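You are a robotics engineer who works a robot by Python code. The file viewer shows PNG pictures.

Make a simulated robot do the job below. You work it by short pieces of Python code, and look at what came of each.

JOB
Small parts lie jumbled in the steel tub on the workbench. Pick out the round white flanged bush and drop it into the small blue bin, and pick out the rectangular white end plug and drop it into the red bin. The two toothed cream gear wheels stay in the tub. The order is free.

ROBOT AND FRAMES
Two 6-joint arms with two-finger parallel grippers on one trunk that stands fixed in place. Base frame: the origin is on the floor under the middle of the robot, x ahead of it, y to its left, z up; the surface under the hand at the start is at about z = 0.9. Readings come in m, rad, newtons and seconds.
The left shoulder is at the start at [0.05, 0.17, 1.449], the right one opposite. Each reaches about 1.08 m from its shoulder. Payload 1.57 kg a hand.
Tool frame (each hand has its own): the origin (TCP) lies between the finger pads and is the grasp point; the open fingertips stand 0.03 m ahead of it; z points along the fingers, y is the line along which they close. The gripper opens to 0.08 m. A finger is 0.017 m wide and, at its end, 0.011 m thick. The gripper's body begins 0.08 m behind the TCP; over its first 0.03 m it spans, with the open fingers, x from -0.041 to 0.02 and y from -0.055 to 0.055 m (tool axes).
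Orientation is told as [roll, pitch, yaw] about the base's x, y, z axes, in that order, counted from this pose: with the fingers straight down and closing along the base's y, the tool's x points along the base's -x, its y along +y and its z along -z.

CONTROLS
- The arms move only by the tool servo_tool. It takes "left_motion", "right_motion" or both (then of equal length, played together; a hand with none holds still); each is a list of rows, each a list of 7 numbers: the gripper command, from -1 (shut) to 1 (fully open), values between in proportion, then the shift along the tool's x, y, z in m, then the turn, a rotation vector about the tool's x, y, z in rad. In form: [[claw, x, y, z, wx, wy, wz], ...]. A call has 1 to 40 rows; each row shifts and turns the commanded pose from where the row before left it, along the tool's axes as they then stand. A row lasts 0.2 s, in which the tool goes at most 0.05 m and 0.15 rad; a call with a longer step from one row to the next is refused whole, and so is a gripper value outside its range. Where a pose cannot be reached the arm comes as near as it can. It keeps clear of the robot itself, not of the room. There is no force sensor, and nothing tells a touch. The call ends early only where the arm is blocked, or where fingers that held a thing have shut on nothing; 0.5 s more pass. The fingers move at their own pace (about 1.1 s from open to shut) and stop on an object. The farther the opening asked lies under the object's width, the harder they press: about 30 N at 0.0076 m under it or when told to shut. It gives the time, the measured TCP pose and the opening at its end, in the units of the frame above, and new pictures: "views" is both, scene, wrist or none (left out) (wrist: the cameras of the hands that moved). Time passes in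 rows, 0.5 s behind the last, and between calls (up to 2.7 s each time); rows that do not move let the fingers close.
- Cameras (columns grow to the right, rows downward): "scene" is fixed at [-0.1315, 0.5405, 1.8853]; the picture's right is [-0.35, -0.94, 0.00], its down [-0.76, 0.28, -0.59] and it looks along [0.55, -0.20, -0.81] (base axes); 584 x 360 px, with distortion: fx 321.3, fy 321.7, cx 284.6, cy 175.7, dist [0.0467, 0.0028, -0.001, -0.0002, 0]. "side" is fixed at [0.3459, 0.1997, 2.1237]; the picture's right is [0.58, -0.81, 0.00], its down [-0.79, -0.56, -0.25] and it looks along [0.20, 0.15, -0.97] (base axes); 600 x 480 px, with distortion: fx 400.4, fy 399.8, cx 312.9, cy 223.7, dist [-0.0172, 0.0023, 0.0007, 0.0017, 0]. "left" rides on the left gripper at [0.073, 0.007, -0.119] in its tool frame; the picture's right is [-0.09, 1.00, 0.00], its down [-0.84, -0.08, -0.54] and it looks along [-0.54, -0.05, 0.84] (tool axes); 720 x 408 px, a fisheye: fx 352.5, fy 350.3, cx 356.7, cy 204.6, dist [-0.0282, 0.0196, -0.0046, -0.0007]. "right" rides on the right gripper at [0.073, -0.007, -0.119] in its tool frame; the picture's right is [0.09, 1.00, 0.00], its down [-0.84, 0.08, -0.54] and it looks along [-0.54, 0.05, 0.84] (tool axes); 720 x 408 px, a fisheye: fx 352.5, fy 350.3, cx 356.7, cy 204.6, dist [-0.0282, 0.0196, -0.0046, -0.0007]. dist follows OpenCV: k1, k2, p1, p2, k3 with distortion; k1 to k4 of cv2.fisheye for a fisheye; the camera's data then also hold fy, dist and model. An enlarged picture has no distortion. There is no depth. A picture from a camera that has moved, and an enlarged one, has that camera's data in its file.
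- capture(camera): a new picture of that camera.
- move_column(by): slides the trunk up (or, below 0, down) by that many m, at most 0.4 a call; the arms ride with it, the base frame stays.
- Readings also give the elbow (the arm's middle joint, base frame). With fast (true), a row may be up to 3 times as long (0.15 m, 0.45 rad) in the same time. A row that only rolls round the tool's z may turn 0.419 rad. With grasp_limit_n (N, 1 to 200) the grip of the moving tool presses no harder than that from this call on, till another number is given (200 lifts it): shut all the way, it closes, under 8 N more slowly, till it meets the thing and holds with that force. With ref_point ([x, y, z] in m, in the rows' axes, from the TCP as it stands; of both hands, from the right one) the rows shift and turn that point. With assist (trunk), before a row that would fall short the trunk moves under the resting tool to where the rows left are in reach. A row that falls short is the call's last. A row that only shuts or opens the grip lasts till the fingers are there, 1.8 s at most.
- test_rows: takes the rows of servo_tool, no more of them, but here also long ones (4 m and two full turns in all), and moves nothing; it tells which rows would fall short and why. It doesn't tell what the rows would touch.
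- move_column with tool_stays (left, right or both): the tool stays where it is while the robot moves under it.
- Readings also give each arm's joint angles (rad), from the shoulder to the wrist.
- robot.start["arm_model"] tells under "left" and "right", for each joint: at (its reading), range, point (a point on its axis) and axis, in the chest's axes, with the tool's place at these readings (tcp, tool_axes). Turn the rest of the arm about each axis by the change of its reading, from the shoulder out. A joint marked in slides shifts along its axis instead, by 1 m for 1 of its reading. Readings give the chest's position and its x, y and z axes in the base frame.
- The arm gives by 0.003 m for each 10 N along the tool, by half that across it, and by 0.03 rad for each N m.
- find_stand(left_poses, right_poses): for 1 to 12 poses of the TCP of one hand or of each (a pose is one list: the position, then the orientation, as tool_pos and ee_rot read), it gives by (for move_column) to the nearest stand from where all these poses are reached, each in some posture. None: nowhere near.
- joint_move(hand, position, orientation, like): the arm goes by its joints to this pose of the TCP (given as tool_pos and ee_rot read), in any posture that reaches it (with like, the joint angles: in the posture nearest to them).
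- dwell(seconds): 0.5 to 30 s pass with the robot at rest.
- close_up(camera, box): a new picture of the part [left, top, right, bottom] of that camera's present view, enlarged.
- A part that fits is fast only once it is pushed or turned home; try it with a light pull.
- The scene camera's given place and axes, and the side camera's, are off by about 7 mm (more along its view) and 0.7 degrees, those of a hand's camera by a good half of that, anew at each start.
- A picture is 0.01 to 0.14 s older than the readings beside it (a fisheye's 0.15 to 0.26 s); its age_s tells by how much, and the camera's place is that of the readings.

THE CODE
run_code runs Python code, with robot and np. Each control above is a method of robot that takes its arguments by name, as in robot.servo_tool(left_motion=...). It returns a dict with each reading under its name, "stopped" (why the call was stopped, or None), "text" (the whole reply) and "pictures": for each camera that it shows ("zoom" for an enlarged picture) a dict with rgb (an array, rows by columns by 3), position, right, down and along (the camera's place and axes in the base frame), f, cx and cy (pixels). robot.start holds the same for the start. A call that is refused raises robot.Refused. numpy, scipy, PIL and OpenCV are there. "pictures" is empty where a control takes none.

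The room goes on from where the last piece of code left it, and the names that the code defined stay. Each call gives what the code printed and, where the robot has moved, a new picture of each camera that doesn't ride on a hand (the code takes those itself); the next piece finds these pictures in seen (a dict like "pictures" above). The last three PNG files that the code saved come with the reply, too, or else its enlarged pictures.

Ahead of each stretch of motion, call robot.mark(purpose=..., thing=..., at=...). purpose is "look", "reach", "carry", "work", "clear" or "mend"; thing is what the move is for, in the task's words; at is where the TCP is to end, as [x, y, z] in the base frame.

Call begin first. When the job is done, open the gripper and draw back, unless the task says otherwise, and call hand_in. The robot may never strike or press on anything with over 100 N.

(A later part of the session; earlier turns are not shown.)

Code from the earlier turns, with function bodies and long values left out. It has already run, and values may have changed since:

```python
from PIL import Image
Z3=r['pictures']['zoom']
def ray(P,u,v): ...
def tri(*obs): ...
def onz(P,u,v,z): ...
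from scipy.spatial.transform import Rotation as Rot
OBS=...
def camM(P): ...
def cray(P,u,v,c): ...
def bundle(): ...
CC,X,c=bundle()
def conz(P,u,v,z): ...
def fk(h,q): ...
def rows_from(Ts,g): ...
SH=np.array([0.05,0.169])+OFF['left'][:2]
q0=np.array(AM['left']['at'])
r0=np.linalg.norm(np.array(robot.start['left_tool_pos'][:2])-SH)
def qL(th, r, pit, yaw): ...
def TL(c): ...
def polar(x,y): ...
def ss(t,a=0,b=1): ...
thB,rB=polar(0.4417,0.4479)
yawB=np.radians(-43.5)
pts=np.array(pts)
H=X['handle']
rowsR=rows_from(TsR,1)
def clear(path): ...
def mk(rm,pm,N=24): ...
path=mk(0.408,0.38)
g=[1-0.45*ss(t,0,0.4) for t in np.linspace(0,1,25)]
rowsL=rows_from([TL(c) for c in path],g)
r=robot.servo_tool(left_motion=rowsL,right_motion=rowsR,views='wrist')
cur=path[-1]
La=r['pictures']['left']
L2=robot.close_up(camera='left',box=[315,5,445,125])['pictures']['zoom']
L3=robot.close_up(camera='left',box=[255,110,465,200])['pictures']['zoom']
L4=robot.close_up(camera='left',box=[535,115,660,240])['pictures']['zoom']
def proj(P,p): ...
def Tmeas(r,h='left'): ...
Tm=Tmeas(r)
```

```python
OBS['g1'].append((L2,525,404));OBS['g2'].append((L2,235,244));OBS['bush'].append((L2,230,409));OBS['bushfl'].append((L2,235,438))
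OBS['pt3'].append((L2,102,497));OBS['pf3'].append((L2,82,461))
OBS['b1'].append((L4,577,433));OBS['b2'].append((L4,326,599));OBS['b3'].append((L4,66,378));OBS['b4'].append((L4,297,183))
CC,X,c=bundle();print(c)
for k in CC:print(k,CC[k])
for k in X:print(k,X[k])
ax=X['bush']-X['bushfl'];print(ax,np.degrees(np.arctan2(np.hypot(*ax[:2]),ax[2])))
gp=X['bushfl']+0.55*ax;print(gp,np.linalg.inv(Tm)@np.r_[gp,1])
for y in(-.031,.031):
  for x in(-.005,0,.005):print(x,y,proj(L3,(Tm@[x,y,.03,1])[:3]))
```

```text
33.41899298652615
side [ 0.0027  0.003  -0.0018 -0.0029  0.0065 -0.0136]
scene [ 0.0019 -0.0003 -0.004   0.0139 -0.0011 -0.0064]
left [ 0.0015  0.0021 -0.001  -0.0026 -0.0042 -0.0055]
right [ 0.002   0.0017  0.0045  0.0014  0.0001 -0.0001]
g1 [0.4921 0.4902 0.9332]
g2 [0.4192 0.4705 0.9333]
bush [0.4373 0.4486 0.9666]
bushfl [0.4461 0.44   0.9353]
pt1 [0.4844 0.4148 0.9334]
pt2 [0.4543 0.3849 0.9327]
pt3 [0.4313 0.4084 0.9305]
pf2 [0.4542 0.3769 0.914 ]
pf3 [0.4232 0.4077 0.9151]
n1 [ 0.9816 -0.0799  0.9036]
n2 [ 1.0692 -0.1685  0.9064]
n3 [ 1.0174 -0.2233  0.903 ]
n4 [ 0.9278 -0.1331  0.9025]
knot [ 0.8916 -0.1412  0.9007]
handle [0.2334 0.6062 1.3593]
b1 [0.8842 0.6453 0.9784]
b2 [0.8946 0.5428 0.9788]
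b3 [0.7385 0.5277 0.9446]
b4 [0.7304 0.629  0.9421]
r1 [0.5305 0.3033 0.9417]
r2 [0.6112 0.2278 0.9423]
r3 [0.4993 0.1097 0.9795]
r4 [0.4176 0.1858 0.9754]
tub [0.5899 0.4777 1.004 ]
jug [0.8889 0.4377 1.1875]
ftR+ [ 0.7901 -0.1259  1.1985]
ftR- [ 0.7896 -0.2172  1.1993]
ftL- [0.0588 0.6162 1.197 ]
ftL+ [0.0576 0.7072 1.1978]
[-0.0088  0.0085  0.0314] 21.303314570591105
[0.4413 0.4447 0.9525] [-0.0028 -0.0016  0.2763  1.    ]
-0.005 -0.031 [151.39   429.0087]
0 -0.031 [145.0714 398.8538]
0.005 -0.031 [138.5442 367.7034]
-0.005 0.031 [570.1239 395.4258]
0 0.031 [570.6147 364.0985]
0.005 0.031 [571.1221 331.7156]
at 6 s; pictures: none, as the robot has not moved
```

```python
robot.mark(purpose='reach',thing='round white flanged bush',at=[0.4415,0.4478,0.972])
r=robot.move_column(by=0.972-1.2286);print(r['text'])
L5=robot.close_up(camera='left',box=[255,90,465,260])['pictures']['zoom'];L5['cam']='left'
Z12=robot.close_up(camera='scene',box=[200,160,300,240])['pictures']['zoom'];Z12['cam']='scene'
for n in('g1','g2','bush','bushfl'):print(n,proj(L5,X[n]))
```

```text
time_s: 9.3
left_tool_pos: [0.4415, 0.4471, 0.9715]
left_ee_rot: [-0.005, 0.003, -0.76]
left_gripper_width: 0.0619
left_joint angles: [0.614, 0.0, 0.042, 0.038, -0.002, -1.573, -1.375]
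left_elbow: [0.3608, 0.386, 1.1914]
right_tool_pos: [0.623, -0.1699, 0.9712]
right_ee_rot: [0.0, 0.002, 0.001]
right_gripper_width: 0.0801
right_joint angles: [0.0, 0.0, 0.065, 0.108, 0.0, -1.571, 0.0]
right_elbow: [0.5237, -0.1708, 1.192]
trunk travel left (down, up): [-0.698, 0.272]
chest position: [0.0004, 0.0009, 1.1929]
chest axes: [[1.0, 0.0, -0.0003], [0.0, 1.0, -0.0004], [0.0003, 0.0004, 1.0]]
g1 [785.1322 300.0395]
g2 [342.3006  77.0925]
bush [333.1919 374.1216]
bushfl [344.0722 347.8237]
at 9 s; pictures: scene, side, 041_zoom.png, 042_zoom.png
```

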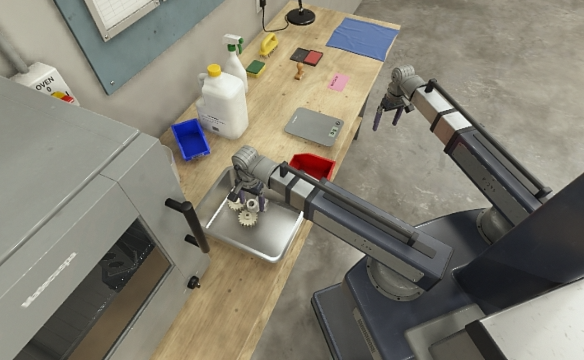

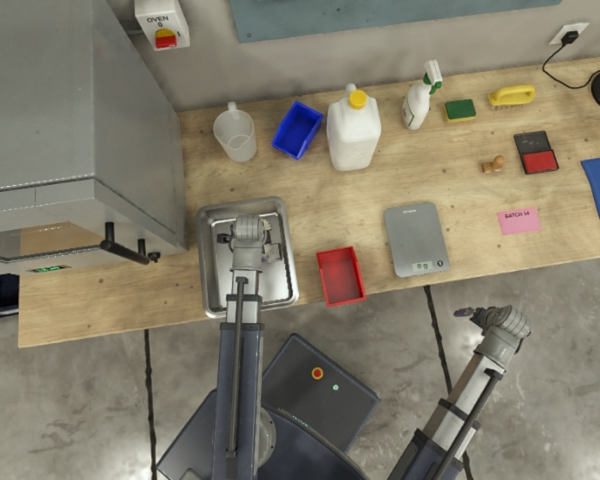

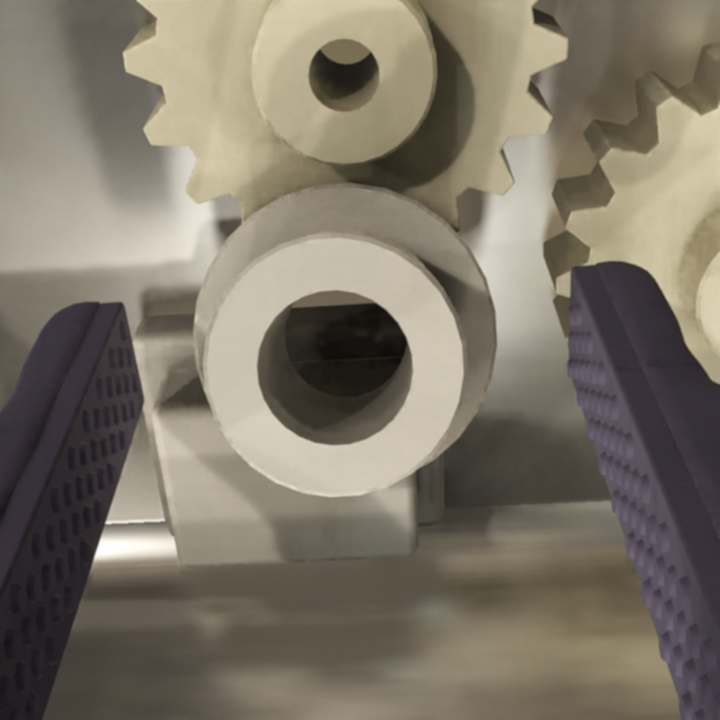

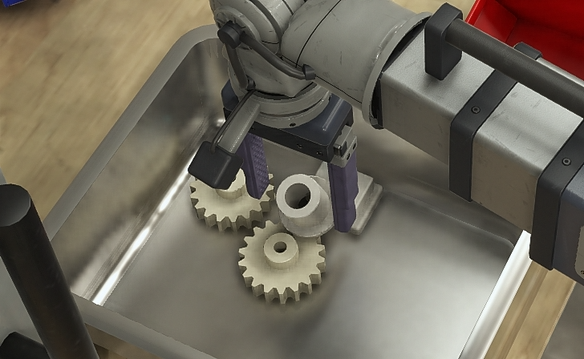

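```python
r=robot.servo_tool(left_motion=[[-1,0,0,0,0,0,0]],grasp_limit_n=20,views='wrist');print(r['text'])
L6=robot.close_up(camera='left',box=[255,90,465,260])['pictures']['zoom'];L6['cam']='left'
# obstacles round the blue bin
for p,z in[((398,68),1.08),((397,100),1.0),((410,185),.905),((475,180),.905),((420,135),1.09),((495,115),1.09),((487,55),1.09)]:print('jug',conz(Z3,*p,z))
for p,z in[((262,110),1.03),((188,110),1.03),((225,148),1.03),((267,150),.905)]:print('cup',conz(Z3,*p,z))
for p in[(130,76),(300,52),(520,25)]:print('wall',conz(Z3,*p,.902))
```

```text
time_s: 10.9
left_tool_pos: [0.4415, 0.4478, 0.9714]
left_ee_rot: [-0.006, 0.001, -0.76]
left_gripper_width: 0.032
left_joint angles: [0.614, 0.0, 0.042, 0.038, 0.0, -1.574, -1.375]
left_elbow: [0.3559, 0.3902, 1.1941]
right_tool_pos: [0.6217, -0.1705, 0.9725]
right_ee_rot: [0.0, 0.002, 0.001]
right_gripper_width: 0.0801
right_joint angles: [0.0, 0.0, 0.065, 0.108, 0.0, -1.571, 0.0]
right_elbow: [0.5234, -0.1696, 1.1914]
left joints allow a turn about the tool's z of: [1.571, -4.363]
trunk travel left (down, up): [-0.698, 0.272]
chest position: [0.0004, 0.0009, 1.1934]
chest axes: [[1.0, 0.0, -0.0002], [0.0, 1.0, -0.0004], [0.0002, 0.0004, 1.0]]
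jug [0.8793 0.5192 1.08  ]
jug [0.87 0.51 1.  ]
jug [0.7922 0.4204 0.905 ]
jug [0.869  0.3323 0.905 ]
jug [0.8006 0.4216 1.09  ]
jug [0.8976 0.3473 1.09  ]
jug [0.9772 0.4157 1.09  ]
cup [0.7094 0.6694 1.03  ]
cup [0.6373 0.7669 1.03  ]
cup [0.6207 0.6756 1.03  ]
cup [0.6941 0.6672 0.905 ]
wall [0.6612 0.9643 0.902 ]
wall [0.8882 0.7417 0.902 ]
wall [1.1827 0.441  0.902 ]
at 11 s; pictures: scene, side, 045_zoom.png
```

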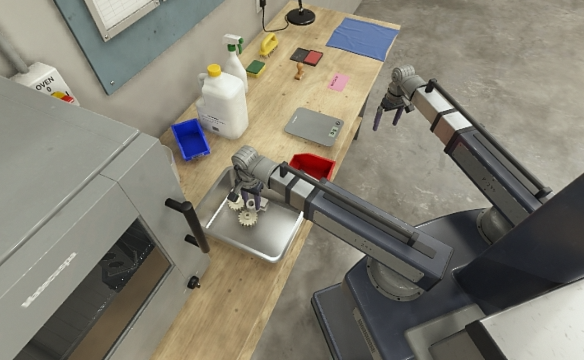

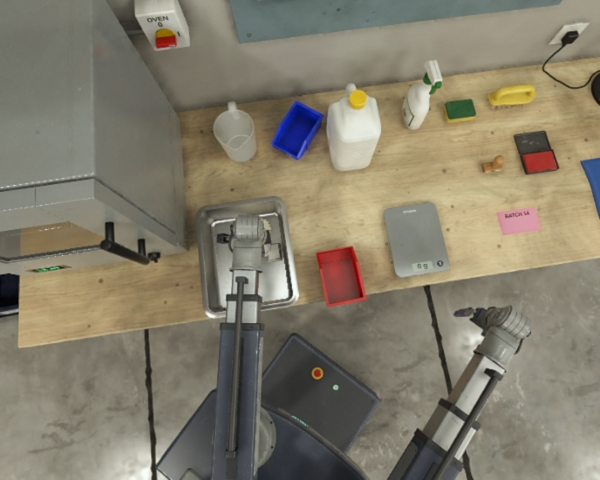

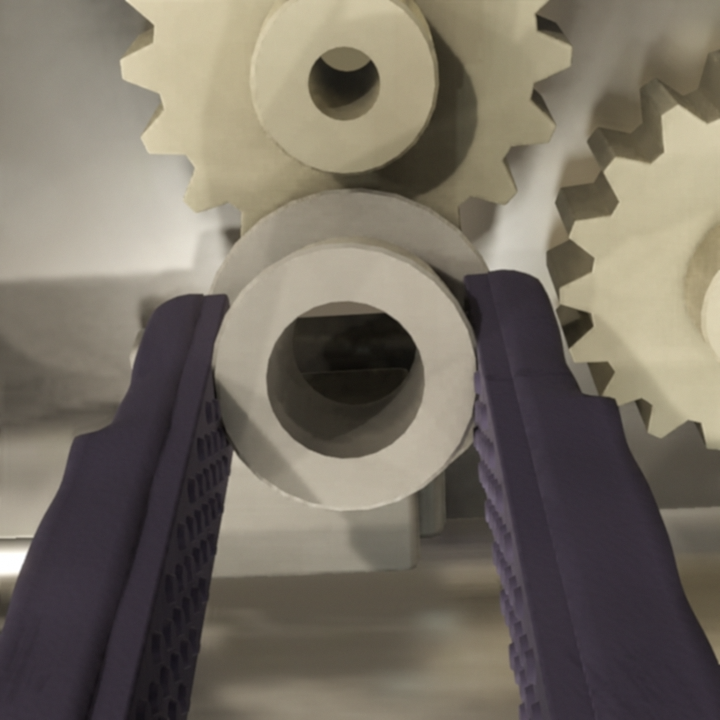

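```python
robot.mark(purpose='carry',thing='round white flanged bush',at=[0.803,0.586,0.98])
r=robot.move_column(by=0.115);print(r['text'])
Lb=robot.capture(camera='left')['pictures']['left'];Lb['cam']='left';Image.fromarray(Lb['rgb']).save('left.png')
Z13=robot.close_up(camera='side',box=[200,80,350,180])['pictures']['zoom'];Z13['cam']='side';Image.fromarray(Z13['rgb']).save('z.png')
Image.fromarray(La['rgb'][0:160,560:720]).resize((640,640),Image.BICUBIC).save('cup.png')
```

```text
time_s: 12.8
left_tool_pos: [0.4423, 0.4478, 1.0868]
left_ee_rot: [-0.006, 0.001, -0.76]
left_gripper_width: 0.032
left_joint angles: [0.614, 0.0, 0.042, 0.038, 0.0, -1.576, -1.375]
left_elbow: [0.3614, 0.3896, 1.3111]
right_tool_pos: [0.6223, -0.1689, 1.0873]
right_ee_rot: [0.001, 0.002, 0.001]
right_gripper_width: 0.0801
right_joint angles: [0.0, 0.0, 0.065, 0.108, 0.0, -1.571, 0.0]
right_elbow: [0.521, -0.1697, 1.3049]
trunk travel left (down, up): [-0.813, 0.157]
chest position: [0.0005, 0.0006, 1.3073]
chest axes: [[1.0, 0.0, -0.0003], [0.0, 1.0, -0.0004], [0.0003, 0.0004, 1.0]]
at 13 s; pictures: scene, side, left.png, z.png, cup.png
```

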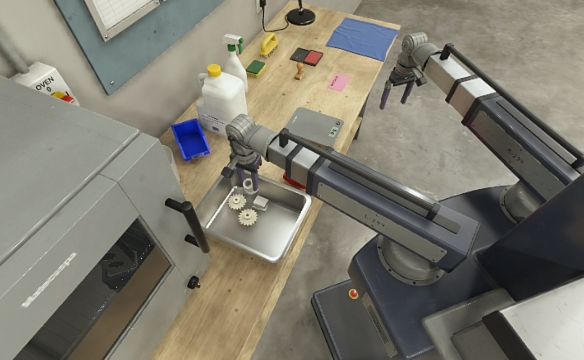

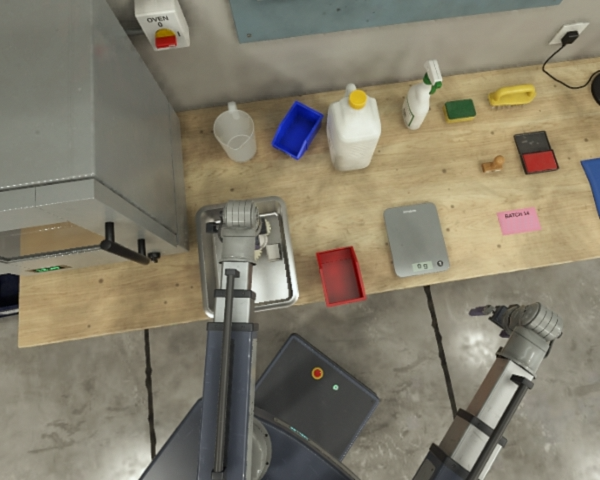

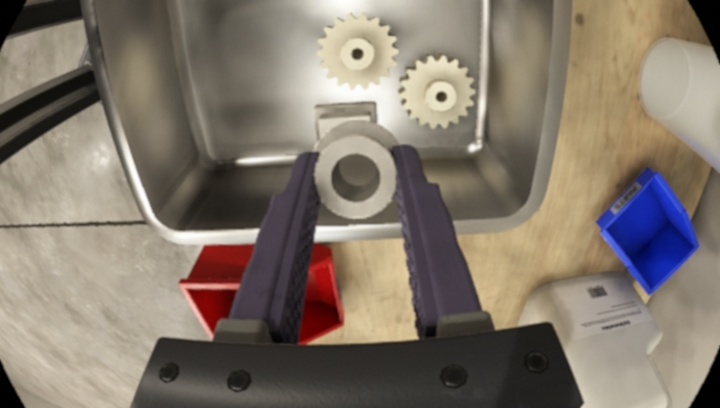

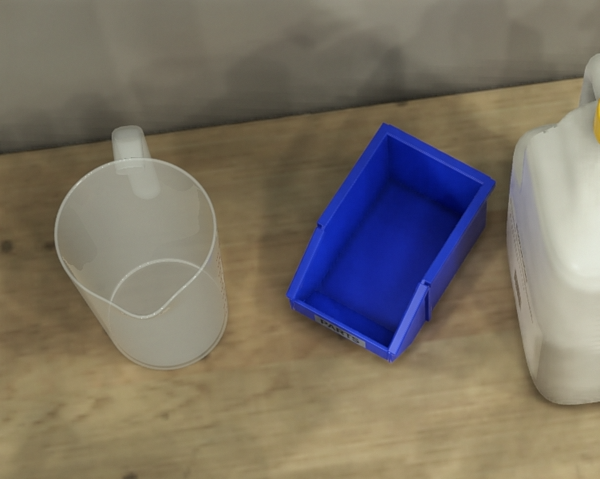

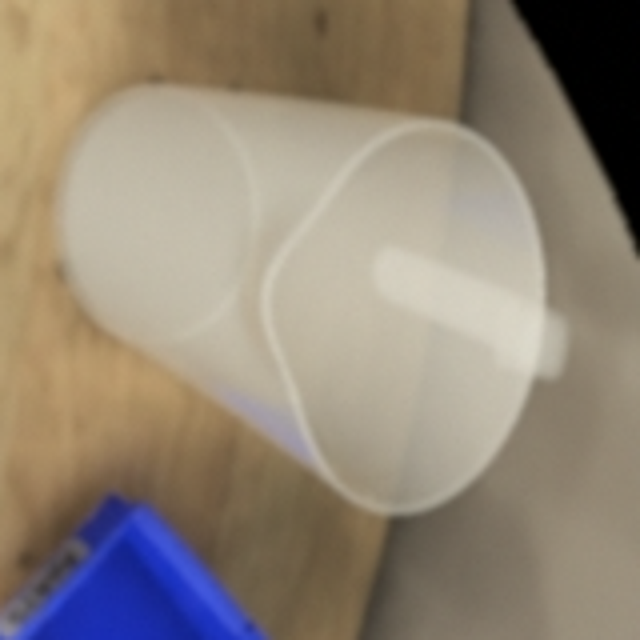

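```python
def ctri(*obs):
    A=np.zeros((3,3));b=np.zeros(3);rs=[]
    for P,u,v in obs:
        o,d=cray(P,u,v,CC[P['cam']]);M=np.eye(3)-np.outer(d,d);A+=M;b+=M@o;rs.append((o,M))
    p=np.linalg.solve(A,b)
    return p,[round(float(np.linalg.norm(M@(p-o))),4) for o,M in rs]
sp=ctri((Z13,143,318),(La,560+266/4,305/4));print('spout',sp)
zc=sp[0][2];cupc=conz(Z13,136,232,zc);print(cupc,conz(Z13,217,225,zc),conz(Z13,168,314,.905))
bc=(X['b1']+X['b2']+X['b3']+X['b4'])/4;print('blue centre',bc)
tgt=np.array([0.801,0.585]);th2,r2=polar(*tgt);print(th2,r2)
def line(c0,xy,yaw,N):
    p0=SH+c0[1]*np.array([np.cos(c0[0]),np.sin(c0[0])])
    return [(*polar(*(p0+(np.array(xy)-p0)*ss(t))),0,c0[3]+(yaw-c0[3])*ss(t)) for t in np.linspace(0,1,N+1)]
for yaw in(-43.5,-30,-15,0,6):
    path=line(cur,tgt,np.radians(yaw),16);T=TL(path[-1]);W=pts@T[:3,:3].T+T[:3,3]
    print(yaw,np.linalg.norm(W[:,:2]-cupc[:2],axis=1).min()-.06,np.linalg.norm(W[:,:2]-[0.875,0.517],axis=1).min())
```

```text
spout (array([0.618 , 0.6574, 1.0585]), [0.0021, 0.0021])
[0.6681 0.7068 1.0585] [0.7078 0.6625 1.0585] [0.6722 0.7121 0.905 ]
blue centre [0.8119 0.5862 0.961 ]
0.5048452613788893 0.8578127126593543
-43.5 0.021024292217190682 0.05125135080189955
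-30 0.016429502360789286 0.050878786781389976
-15 0.020053467548478726 0.04431250402933169
0 0.037437335997637045 0.03080773967394908
6 0.04673228594993756 0.02774917120955685
at 13 s; pictures: none, as the robot has not moved
```

```python
path=line(cur,[0.803,0.5852],np.radians(-52),15)
rows=rows_from([TL(c) for c in path],-1)
t=robot.test_rows(left_motion=rows)['text'];print(t)
if 'every row' in t:
    r=robot.servo_tool(left_motion=rows,views='wrist');print(r['text']);cur=path[-1]
    Lc=r['pictures']['left'];Lc['cam']='left';Image.fromarray(Lc['rgb']).save('left.png')
    Z14=robot.close_up(camera='scene',box=[130,60,280,180])['pictures']['zoom'];Image.fromarray(Z14['rgb']).save('z.png')
```

```text
every row is in reach
time_s: 16.8
left_tool_pos: [0.8041, 0.5853, 1.0866]
left_ee_rot: [0.002, 0.001, -0.904]
left_gripper_width: 0.032
left_joint angles: [0.503, 0.0, 0.23, 0.229, -0.002, -1.569, -1.405]
left_elbow: [0.7129, 0.5348, 1.3104]
right_tool_pos: [0.6231, -0.1697, 1.0868]
right_ee_rot: [0.0, 0.002, 0.001]
right_gripper_width: 0.0801
right_joint angles: [0.0, 0.0, 0.065, 0.108, 0.0, -1.571, 0.0]
right_elbow: [0.521, -0.1697, 1.3049]
left joints allow a turn about the tool's z of: [1.571, -4.363]
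trunk travel left (down, up): [-0.813, 0.157]
chest position: [0.0008, 0.0006, 1.3079]
chest axes: [[1.0, 0.0, -0.0008], [0.0, 1.0, -0.0006], [0.0008, 0.0006, 1.0]]
at 17 s; pictures: scene, side, left.png, z.png
```

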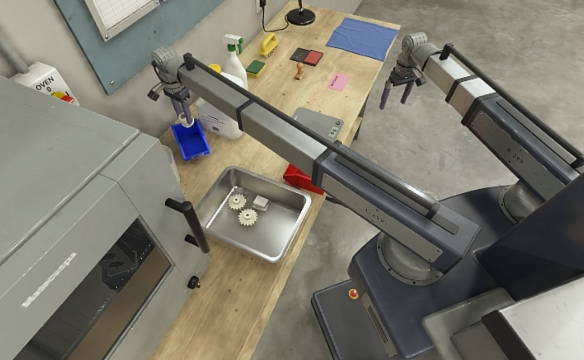

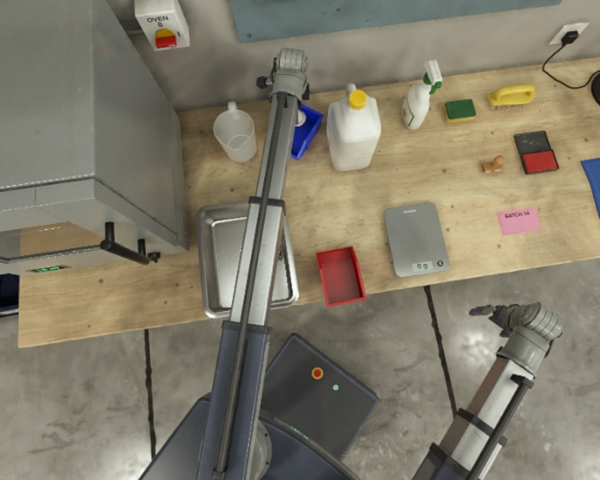

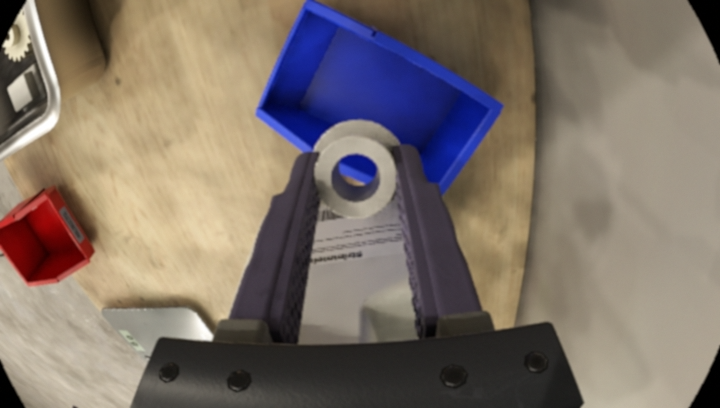

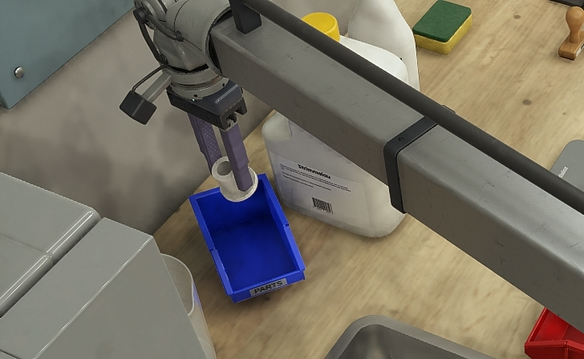

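```python
e=[conz(Lc,256,112,X['b3'][2])-X['b3'],conz(Lc,504,105,X['b1'][2])-X['b1'],conz(Lc,306,-1,X['b4'][2])-X['b4']];print(e)
if np.abs(e).max()<0.007:
    r=robot.move_column(by=-0.107);print(r['stopped'],r['left_tool_pos'],r['left_gripper_width'])
    if r['stopped'] is None:
        robot.mark(purpose='clear',thing='round white flanged bush',at=[0.804,0.585,1.07])
        r=robot.servo_tool(left_motion=[[0.2,0,0,0,0,0,0]],views='wrist');print(r['text'])
        Ld=r['pictures']['left'];Image.fromarray(Ld['rgb']).save('left.png')
        Z14=robot.close_up(camera='scene',box=[140,90,260,180])['pictures']['zoom'];Image.fromarray(Z14['rgb']).save('z.png')
        Z15=robot.close_up(camera='scene',box=[210,170,310,240])['pictures']['zoom'];Z15['cam']='scene';Image.fromarray(Z15['rgb']).save('z2.png')
```

```text
[array([0.002 , 0.0044, 0.    ]), array([0.001 , 0.0033, 0.    ]), array([-0.001 ,  0.0004,  0.    ])]
None [0.8036, 0.583, 0.9783] 0.032
time_s: 19.4
left_tool_pos: [0.8032, 0.5847, 0.9792]
left_ee_rot: [0.001, 0.001, -0.904]
left_gripper_width: 0.0478
left_joint angles: [0.503, 0.0, 0.23, 0.229, -0.002, -1.571, -1.407]
left_elbow: [0.7143, 0.5361, 1.198]
right_tool_pos: [0.6222, -0.1707, 0.9794]
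right_ee_rot: [0.0, 0.002, 0.001]
right_gripper_width: 0.0801
right_joint angles: [0.002, 0.0, 0.065, 0.108, 0.0, -1.571, -0.002]
right_elbow: [0.5212, -0.1729, 1.2017]
left joints allow a turn about the tool's z of: [1.571, -4.363]
trunk travel left (down, up): [-0.706, 0.264]
chest position: [0.002, 0.0016, 1.2001]
chest axes: [[1.0, 0.0, -0.0007], [0.0, 1.0, -0.0006], [0.0007, 0.0006, 1.0]]
at 20 s; pictures: scene, side, left.png, z.png, z2.png
```

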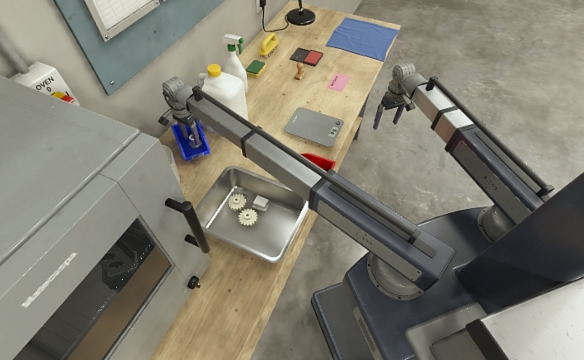

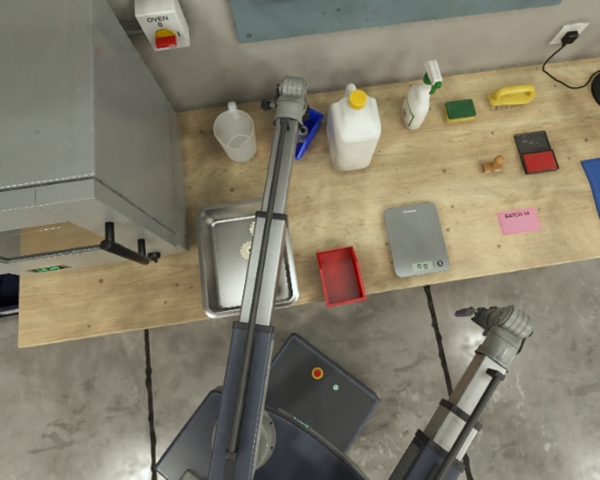

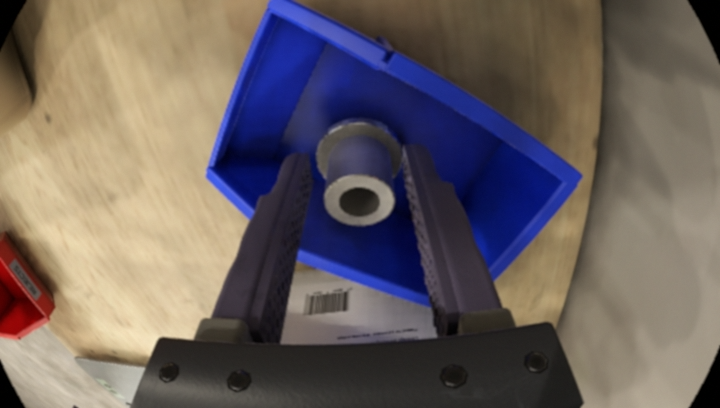

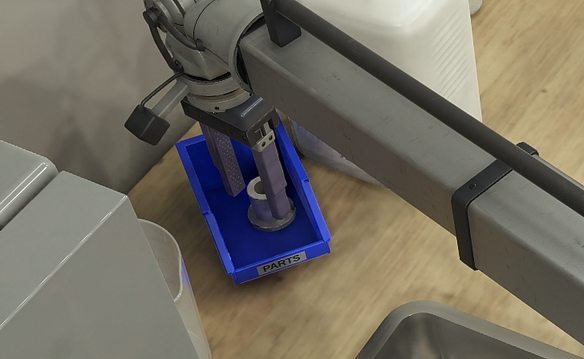

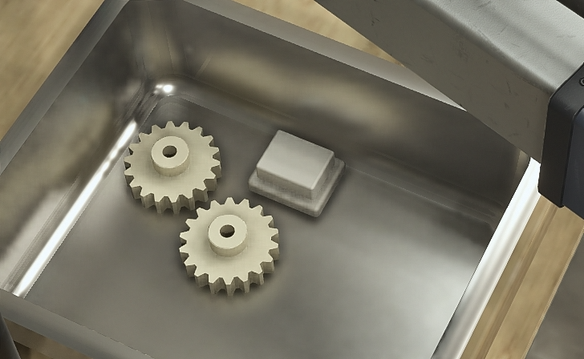

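```python
pc=np.array([conz(Z15,*p,0.932) for p in[(279,130),(334.5,153),(311,191),(255,168)]]);print(pc,pc.mean(0),(X['pt1']+X['pt3'])/2)
d=(pc[0]-pc[1]+pc[3]-pc[2])/2;print(np.linalg.norm(d),np.degrees(np.arctan2(-d[0],d[1])),np.linalg.norm(pc[1]-pc[2]))
d=X['pt1']-X['pt2'];print(np.degrees(np.arctan2(-d[0],d[1])))
PC=(pc.mean(0)+(X['pt1']+X['pt3'])/2)/2
for p in[(0,369),(640,332)]:
    L3['cam']='left';w=conz(L3,*p,1.003);print('inner rim',w,(w-PC)[:2]@[.707,-.707])
```

```text
[[0.4853 0.4145 0.932 ]
 [0.4546 0.3844 0.932 ]
 [0.4313 0.4086 0.932 ]
 [0.4614 0.4388 0.932 ]] [0.4581 0.4116 0.932 ] [0.4579 0.4116 0.9319]
0.04284815628627265 -45.23242651640984 0.03361511589996372
-45.273469767273056
inner rim [0.4105 0.3031 1.003 ] 0.043099578143571904
inner rim [0.5599 0.4523 1.003 ] 0.04321614534305274
at 20 s; pictures: none, as the robot has not moved
```

```python
r=robot.move_column(by=0.088);print(r['stopped'],r['left_tool_pos'])
robot.mark(purpose='reach',thing='rectangular white end plug',at=[0.458,0.4116,0.947])
path=line(cur,PC[:2],np.radians(-45.3),15)
g=[0.2+0.45*ss(t,0.1,0.6) for t in np.linspace(0,1,16)]
rows=rows_from([TL(c) for c in path],g)
t=robot.test_rows(left_motion=rows)['text'];print(t)
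if 'every row' in t:
    r=robot.servo_tool(left_motion=rows,views='wrist');print(r['text']);cur=path[-1]
    Le=r['pictures']['left'];Le['cam']='left';Image.fromarray(Le['rgb']).save('left.png')
    L7=robot.close_up(camera='left',box=[275,30,445,170])['pictures']['zoom'];L7['cam']='left';Image.fromarray(L7['rgb']).save('z.png')
    for p in pc:print(proj(L7,p))
```

```text
None [0.8035, 0.5865, 1.0673]
every row is in reach
time_s: 25.1
left_tool_pos: [0.458, 0.4108, 1.0672]
left_ee_rot: [0.002, -0.001, -0.787]
left_gripper_width: 0.0658
left_joint angles: [0.532, 0.0, 0.038, 0.035, 0.0, -1.567, -1.319]
left_elbow: [0.3702, 0.3595, 1.2878]
right_tool_pos: [0.6226, -0.1696, 1.0683]
right_ee_rot: [0.0, 0.002, 0.001]
right_gripper_width: 0.0801
right_joint angles: [0.0, 0.0, 0.065, 0.108, 0.0, -1.571, 0.0]
right_elbow: [0.5203, -0.1693, 1.2878]
left joints allow a turn about the tool's z of: [1.571, -4.189]
trunk travel left (down, up): [-0.794, 0.176]
chest position: [0.0, 0.0, 1.287]
chest axes: [[1.0, 0.0, -0.0003], [0.0, 1.0, -0.0003], [0.0003, 0.0003, 1.0]]
[466.1478 454.5544]
[250.6175 471.6913]
[230.609  296.4192]
[459.8693 274.051 ]
at 25 s; pictures: scene, side, left.png, z.png
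```

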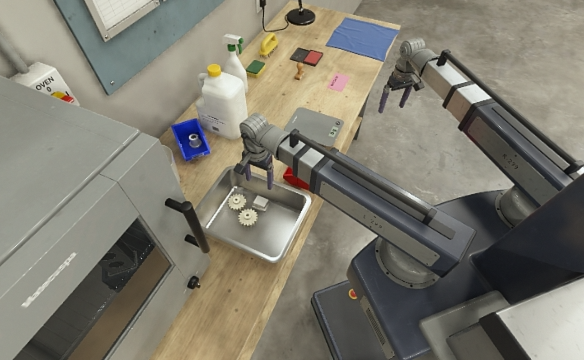

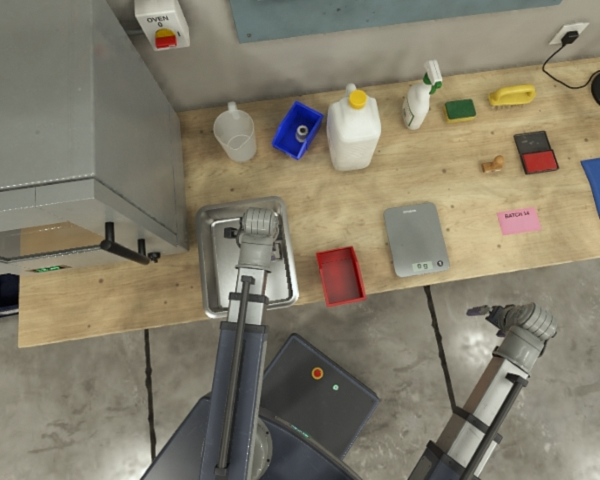

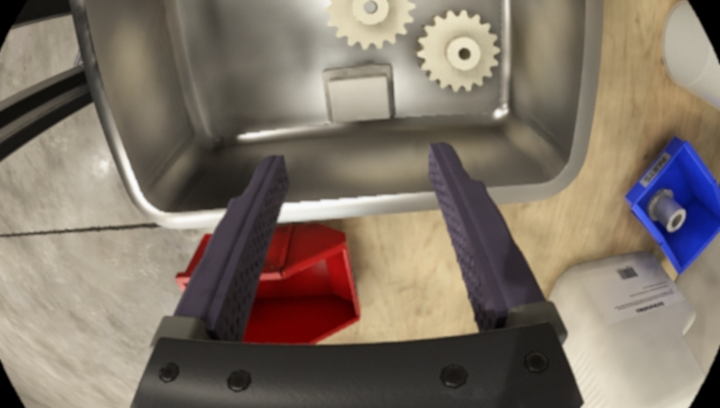

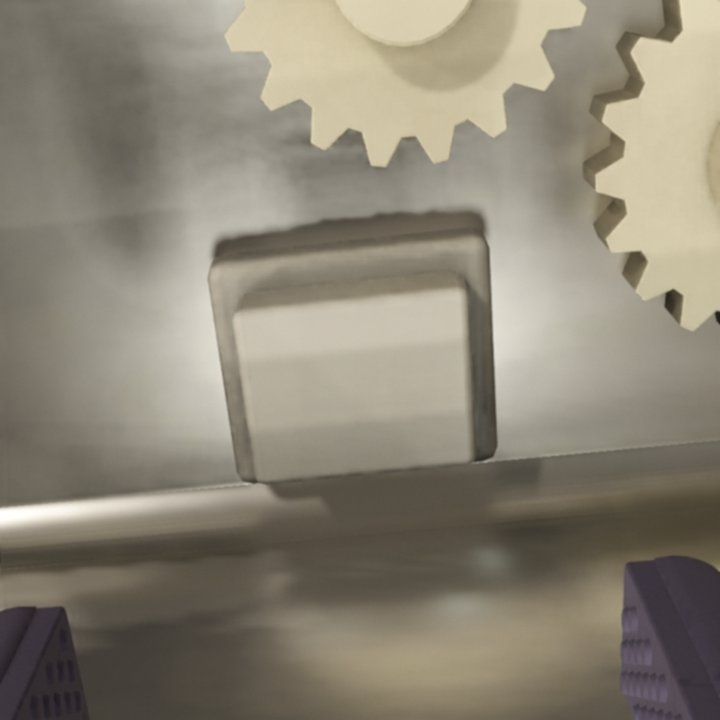

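```python
r=robot.move_column(by=0.948-1.0673);print(r['stopped'],r['left_tool_pos'])
L8=robot.close_up(camera='left',box=[255,90,465,260])['pictures']['zoom'];L8['cam']='left'
Z16=robot.close_up(camera='scene',box=[225,175,295,225])['pictures']['zoom'];Z16['cam']='scene'
for p in pc:print(proj(L8,p))
```

```text
None [0.4572, 0.409, 0.9486]
[520.932  447.4833]
[224.2608 467.0781]
[190.0694 249.9764]
[521.0096 221.3512]
at 27 s; pictures: scene, side, 066_zoom.png, 067_zoom.png
```

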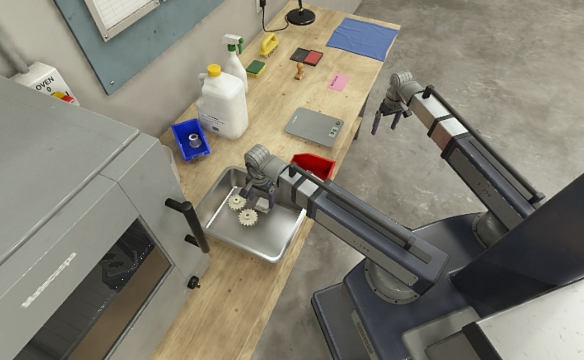

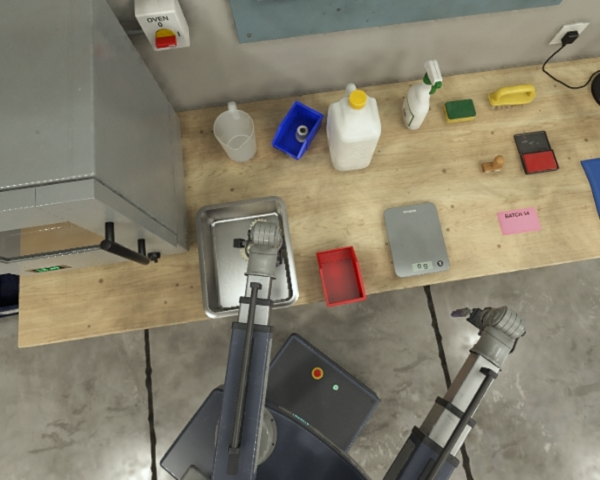

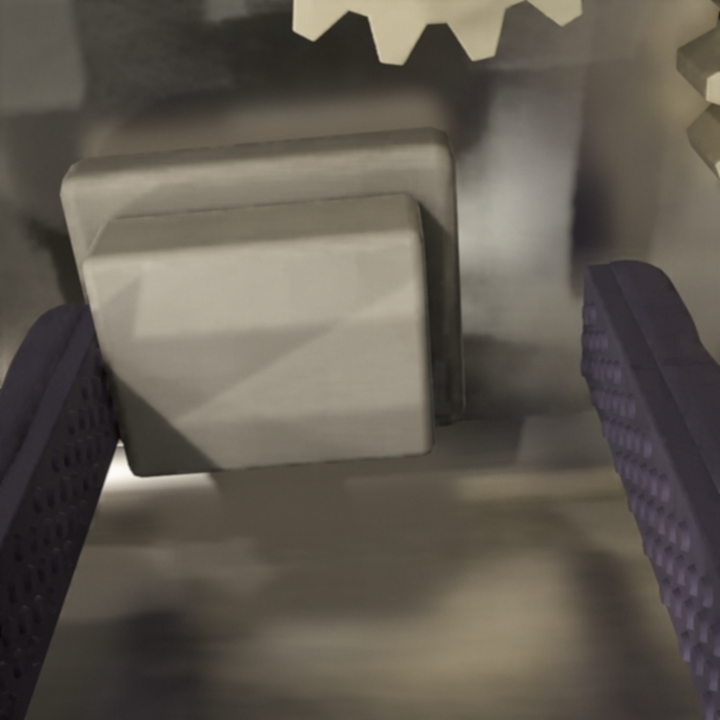

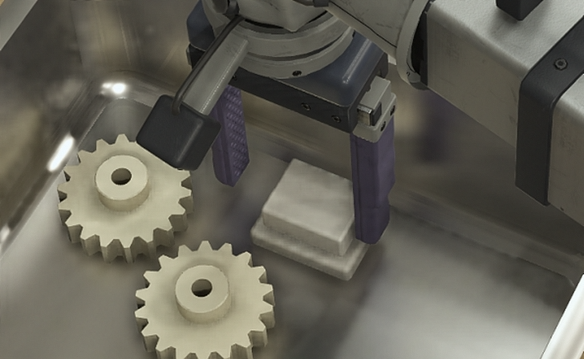

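```python
print(r['text'])
for p in pc:print(proj(Z16,p))
print('g1',proj(Z16,X['g1']),'g2',proj(Z16,X['g2']))
pc2=np.array([conz(Z16,*p,0.932) for p in[(297,159),(341,241),(263,209)]]);print(pc2-pc[[0,2,3]])
print('g1',conz(Z16,121,176,X['g1'][2])-X['g1'],'g2',conz(Z16,201.5,288,X['g2'][2])-X['g2'])
pc3=np.array([conz(L8,*p,0.932) for p in[(433,455),(132,478),(85,257),(424,229)]]);print(pc3-pc)
Z17=robot.close_up(camera='side',box=[150,70,400,330])['pictures']['zoom'];Z17['cam']='side'
Image.fromarray(np.hstack([Z3['rgb'][200:470,120:480],Z17['rgb'][200:470,120:480]])).resize((1440,540),Image.BICUBIC).save('cmp.png')
Z18=robot.close_up(camera='scene',box=[200,160,300,240])['pictures']['zoom'];Z18['cam']='scene'
Image.fromarray(np.hstack([Z12['rgb'],Z18['rgb']])).save('cmp2.png')
Lf=robot.capture(camera='left')['pictures']['left'];Lf['cam']='left';Image.fromarray(Lf['rgb']).save('left.png')
```

```text
time_s: 27.0
left_tool_pos: [0.4572, 0.409, 0.9486]
left_ee_rot: [0.002, -0.001, -0.787]
left_gripper_width: 0.0658
left_joint angles: [0.532, 0.0, 0.037, 0.035, 0.0, -1.567, -1.319]
left_elbow: [0.3716, 0.3589, 1.1671]
right_tool_pos: [0.623, -0.1704, 0.9484]
right_ee_rot: [0.0, 0.002, 0.001]
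right_gripper_width: 0.0801
right_joint angles: [0.0, 0.0, 0.065, 0.108, 0.0, -1.571, 0.0]
right_elbow: [0.5197, -0.1711, 1.1703]
trunk travel left (down, up): [-0.674, 0.296]
chest position: [0.0005, 0.0001, 1.1687]
chest axes: [[1.0, 0.0, -0.0002], [0.0, 1.0, -0.0003], [0.0002, 0.0003, 1.0]]
[274.0833 146.3364]
[351.6384 178.4764]
[318.7998 231.5772]
[240.5459 199.4372]
g1 [121.2051 177.9592] g2 [201.307  289.0836]
[[-0.0109 -0.0084  0.    ]
 [-0.0086 -0.0084  0.    ]
 [-0.0089 -0.0087  0.    ]]
g1 [ 0.0011 -0.0002 -0.    ] g2 [ 0.0005 -0.0002  0.    ]
[[-0.0088 -0.0091  0.    ]
 [-0.0092 -0.0102  0.    ]
 [-0.0099 -0.0096  0.    ]
 [-0.0088 -0.0087  0.    ]]
at 27 s; pictures: cmp.png, cmp2.png, left.png
```

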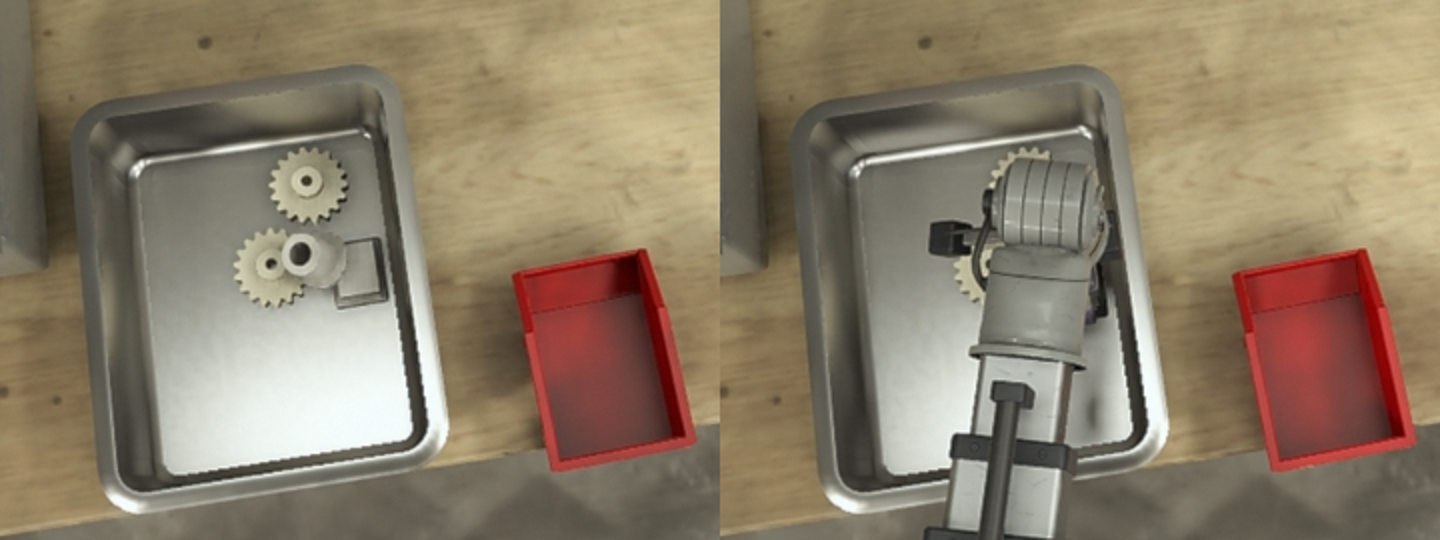

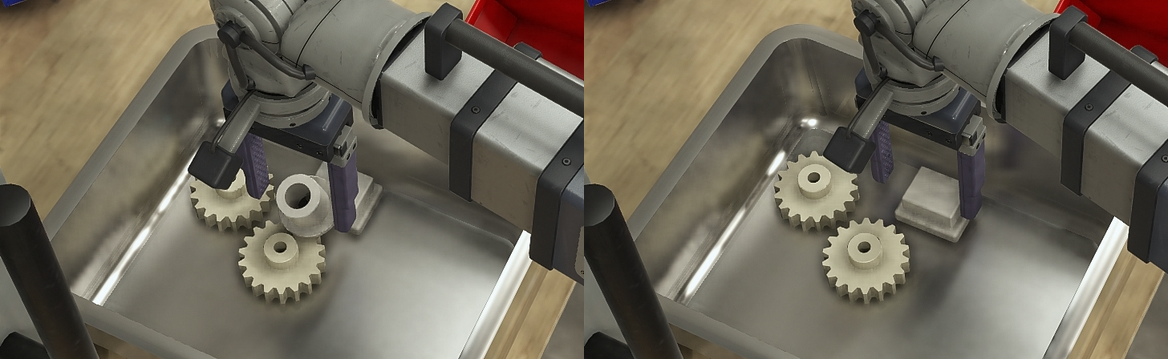

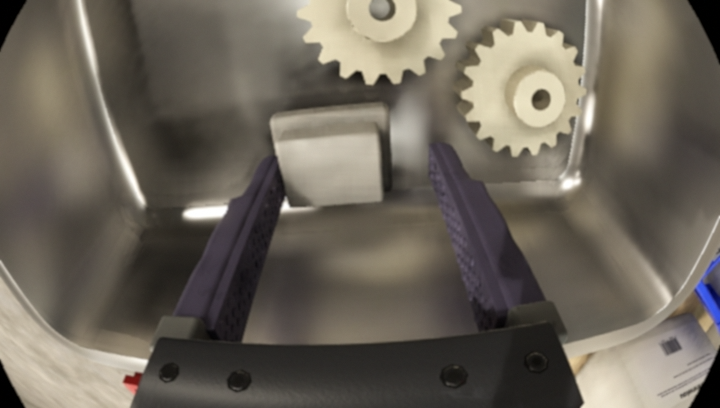

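```python
xy=PC[:2]-0.011*np.array([np.sin(np.radians(45.3)),np.cos(np.radians(45.3))])
robot.mark(purpose='mend',thing='rectangular white end plug',at=[float(xy[0]),float(xy[1]),0.948])
path=line(cur,xy,cur[3],3)
rows=rows_from([TL(c) for c in path],0.65)+[[-1,0,0,0,0,0,0]]
r=robot.servo_tool(left_motion=rows,grasp_limit_n=20,views='wrist');print(r['text']);cur=path[-1]
L8=robot.close_up(camera='left',box=[255,90,465,260])['pictures']['zoom'];L8['cam']='left'
Z16=robot.close_up(camera='scene',box=[225,175,295,225])['pictures']['zoom'];Z16['cam']='scene'
```

```text
time_s: 29.0
left_tool_pos: [0.4503, 0.4025, 0.9486]
left_ee_rot: [0.001, -0.001, -0.787]
left_gripper_width: 0.043
left_joint angles: [0.525, 0.0, 0.031, 0.03, 0.0, -1.567, -1.312]
left_elbow: [0.3626, 0.3549, 1.1674]
right_tool_pos: [0.623, -0.1703, 0.9483]
right_ee_rot: [0.0, 0.002, 0.001]
right_gripper_width: 0.0801
right_joint angles: [0.0, 0.0, 0.065, 0.108, 0.0, -1.571, 0.0]
right_elbow: [0.5197, -0.1711, 1.1703]
left joints allow a turn about the tool's z of: [1.571, -4.189]
trunk travel left (down, up): [-0.674, 0.296]
chest position: [0.0006, 0.0002, 1.1687]
chest axes: [[1.0, 0.0, -0.0002], [0.0, 1.0, -0.0003], [0.0002, 0.0003, 1.0]]
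at 29 s; pictures: scene, side, 073_zoom.png, 074_zoom.png
```

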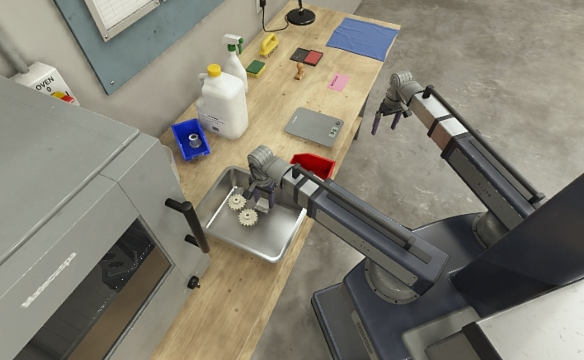

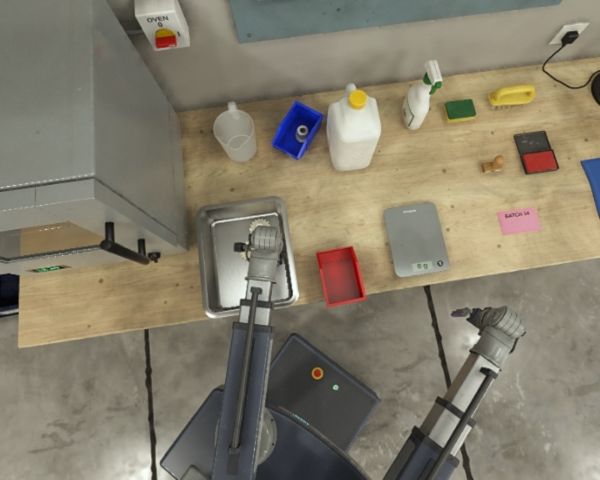

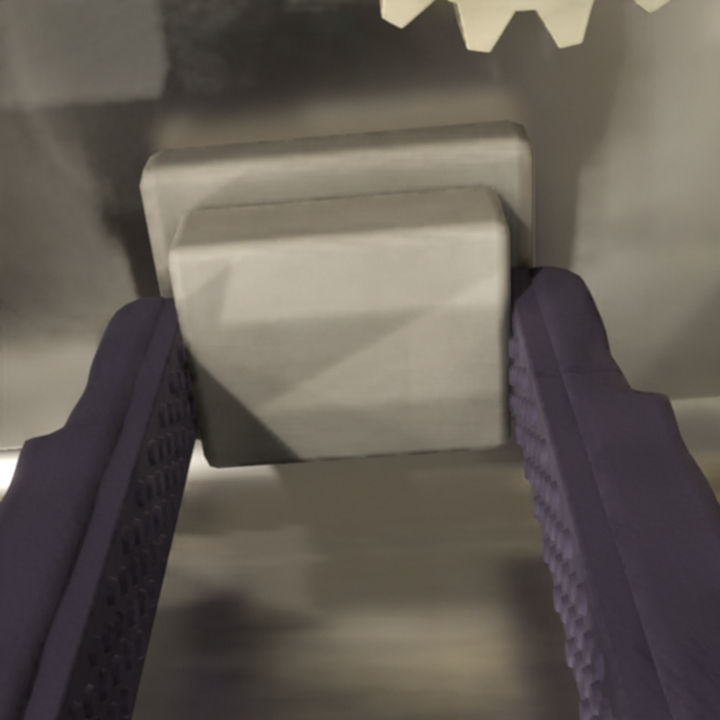

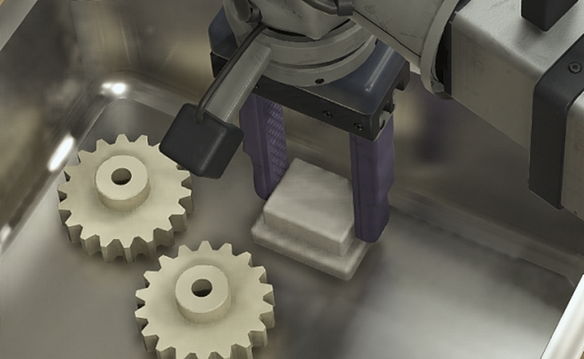

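```python
RC=(X['r1']+X['r2']+X['r3']+X['r4'])/4
robot.mark(purpose='carry',thing='rectangular white end plug',at=[float(RC[0]),float(RC[1]),0.968])
r=robot.move_column(by=0.13);print(r['stopped'],r['left_tool_pos'],r['left_gripper_width'])
path=line(cur,RC[:2],np.radians(-43.7),10)
rows=rows_from([TL(c) for c in path],-1)
t=robot.test_rows(left_motion=rows)['text'];print(t)
if 'every row' in t and r['left_gripper_width']>0.04:
    r=robot.servo_tool(left_motion=rows,views='wrist');print(r['text']);cur=path[-1]
    Lg=r['pictures']['left'];Lg['cam']='left';Image.fromarray(Lg['rgb']).save('left.png')
```

```text
None [0.4514, 0.4023, 1.0793] 0.043
every row is in reach
time_s: 33.3
left_tool_pos: [0.5157, 0.206, 1.078]
left_ee_rot: [0.005, 0.0, -0.761]
left_gripper_width: 0.043
left_joint angles: [0.077, 0.0, 0.033, 0.031, -0.002, -1.567, -0.838]
left_elbow: [0.4118, 0.1966, 1.2988]
right_tool_pos: [0.6226, -0.1708, 1.0778]
right_ee_rot: [0.001, 0.002, 0.001]
right_gripper_width: 0.0801
right_joint angles: [0.0, 0.0, 0.065, 0.108, 0.0, -1.571, 0.0]
right_elbow: [0.5196, -0.1708, 1.2996]
left joints allow a turn about the tool's z of: [2.094, -3.84]
trunk travel left (down, up): [-0.804, 0.166]
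chest position: [0.0006, 0.001, 1.2992]
chest axes: [[1.0, 0.0, -0.0003], [0.0, 1.0, -0.0001], [0.0003, 0.0001, 1.0]]
at 33 s; pictures: scene, side, left.png
```

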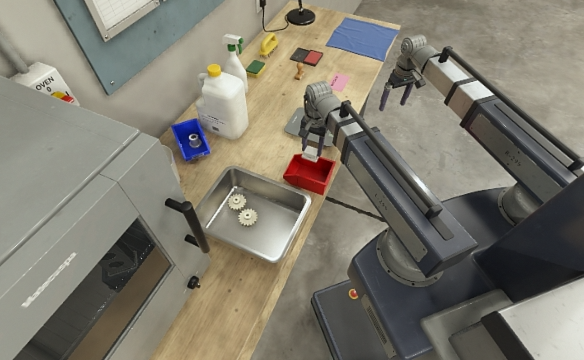

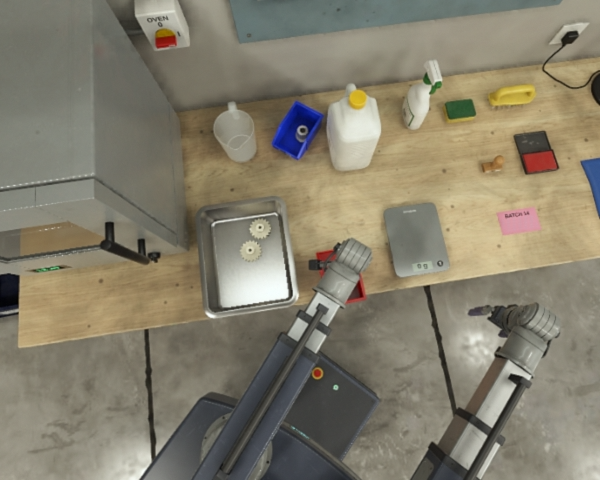

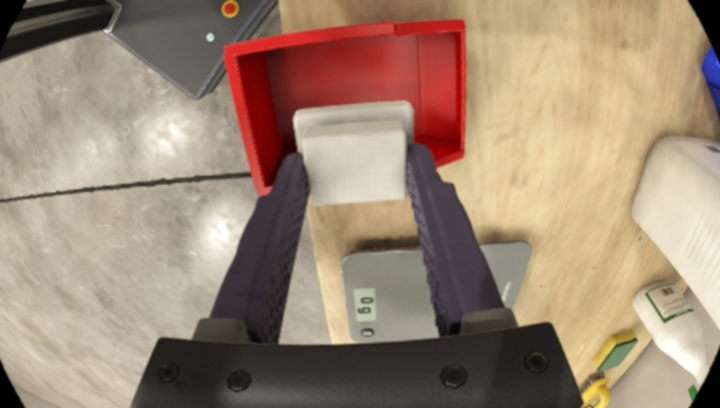

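```python
e=[conz(Lg,*p,X[n][2])-X[n] for n,p in[('r1',(464,20)),('r2',(465,156)),('r4',(224,46))]];print(e)
if np.abs(e).max()<0.008:
    r=robot.move_column(by=0.963-1.078);print(r['stopped'],r['left_tool_pos'],r['left_gripper_width'])
    Lh=robot.capture(camera='left')['pictures']['left'];Image.fromarray(Lh['rgb']).save('before.png')
    if r['stopped'] is None:
        robot.mark(purpose='clear',thing='rectangular white end plug',at=[0.515,0.207,1.2])
        r=robot.servo_tool(left_motion=[[0.6,0,0,0,0,0,0]],views='wrist');print(r['text'])
        Image.fromarray(r['pictures']['left']['rgb']).save('left.png')
```

```text
[array([-0.0008,  0.0031,  0.    ]), array([0.0007, 0.0032, 0.    ]), array([-0.001 ,  0.0022,  0.    ])]
None [0.5165, 0.206, 0.9623] 0.043
time_s: 35.8
left_tool_pos: [0.5149, 0.2067, 0.9631]
left_ee_rot: [0.003, 0.0, -0.761]
left_gripper_width: 0.0644
left_joint angles: [0.079, 0.0, 0.033, 0.031, -0.002, -1.569, -0.84]
left_elbow: [0.4117, 0.1972, 1.1847]
right_tool_pos: [0.6211, -0.17, 0.9633]
right_ee_rot: [0.001, 0.002, 0.001]
right_gripper_width: 0.0801
right_joint angles: [0.0, 0.0, 0.065, 0.108, 0.0, -1.571, 0.0]
right_elbow: [0.5225, -0.1724, 1.1843]
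left joints allow a turn about the tool's z of: [2.094, -3.84]
trunk travel left (down, up): [-0.689, 0.281]
chest position: [0.0008, -0.0002, 1.1831]
chest axes: [[1.0, 0.0, -0.0003], [0.0, 1.0, -0.0001], [0.0003, 0.0001, 1.0]]
at 36 s; pictures: scene, side, before.png, left.png
```

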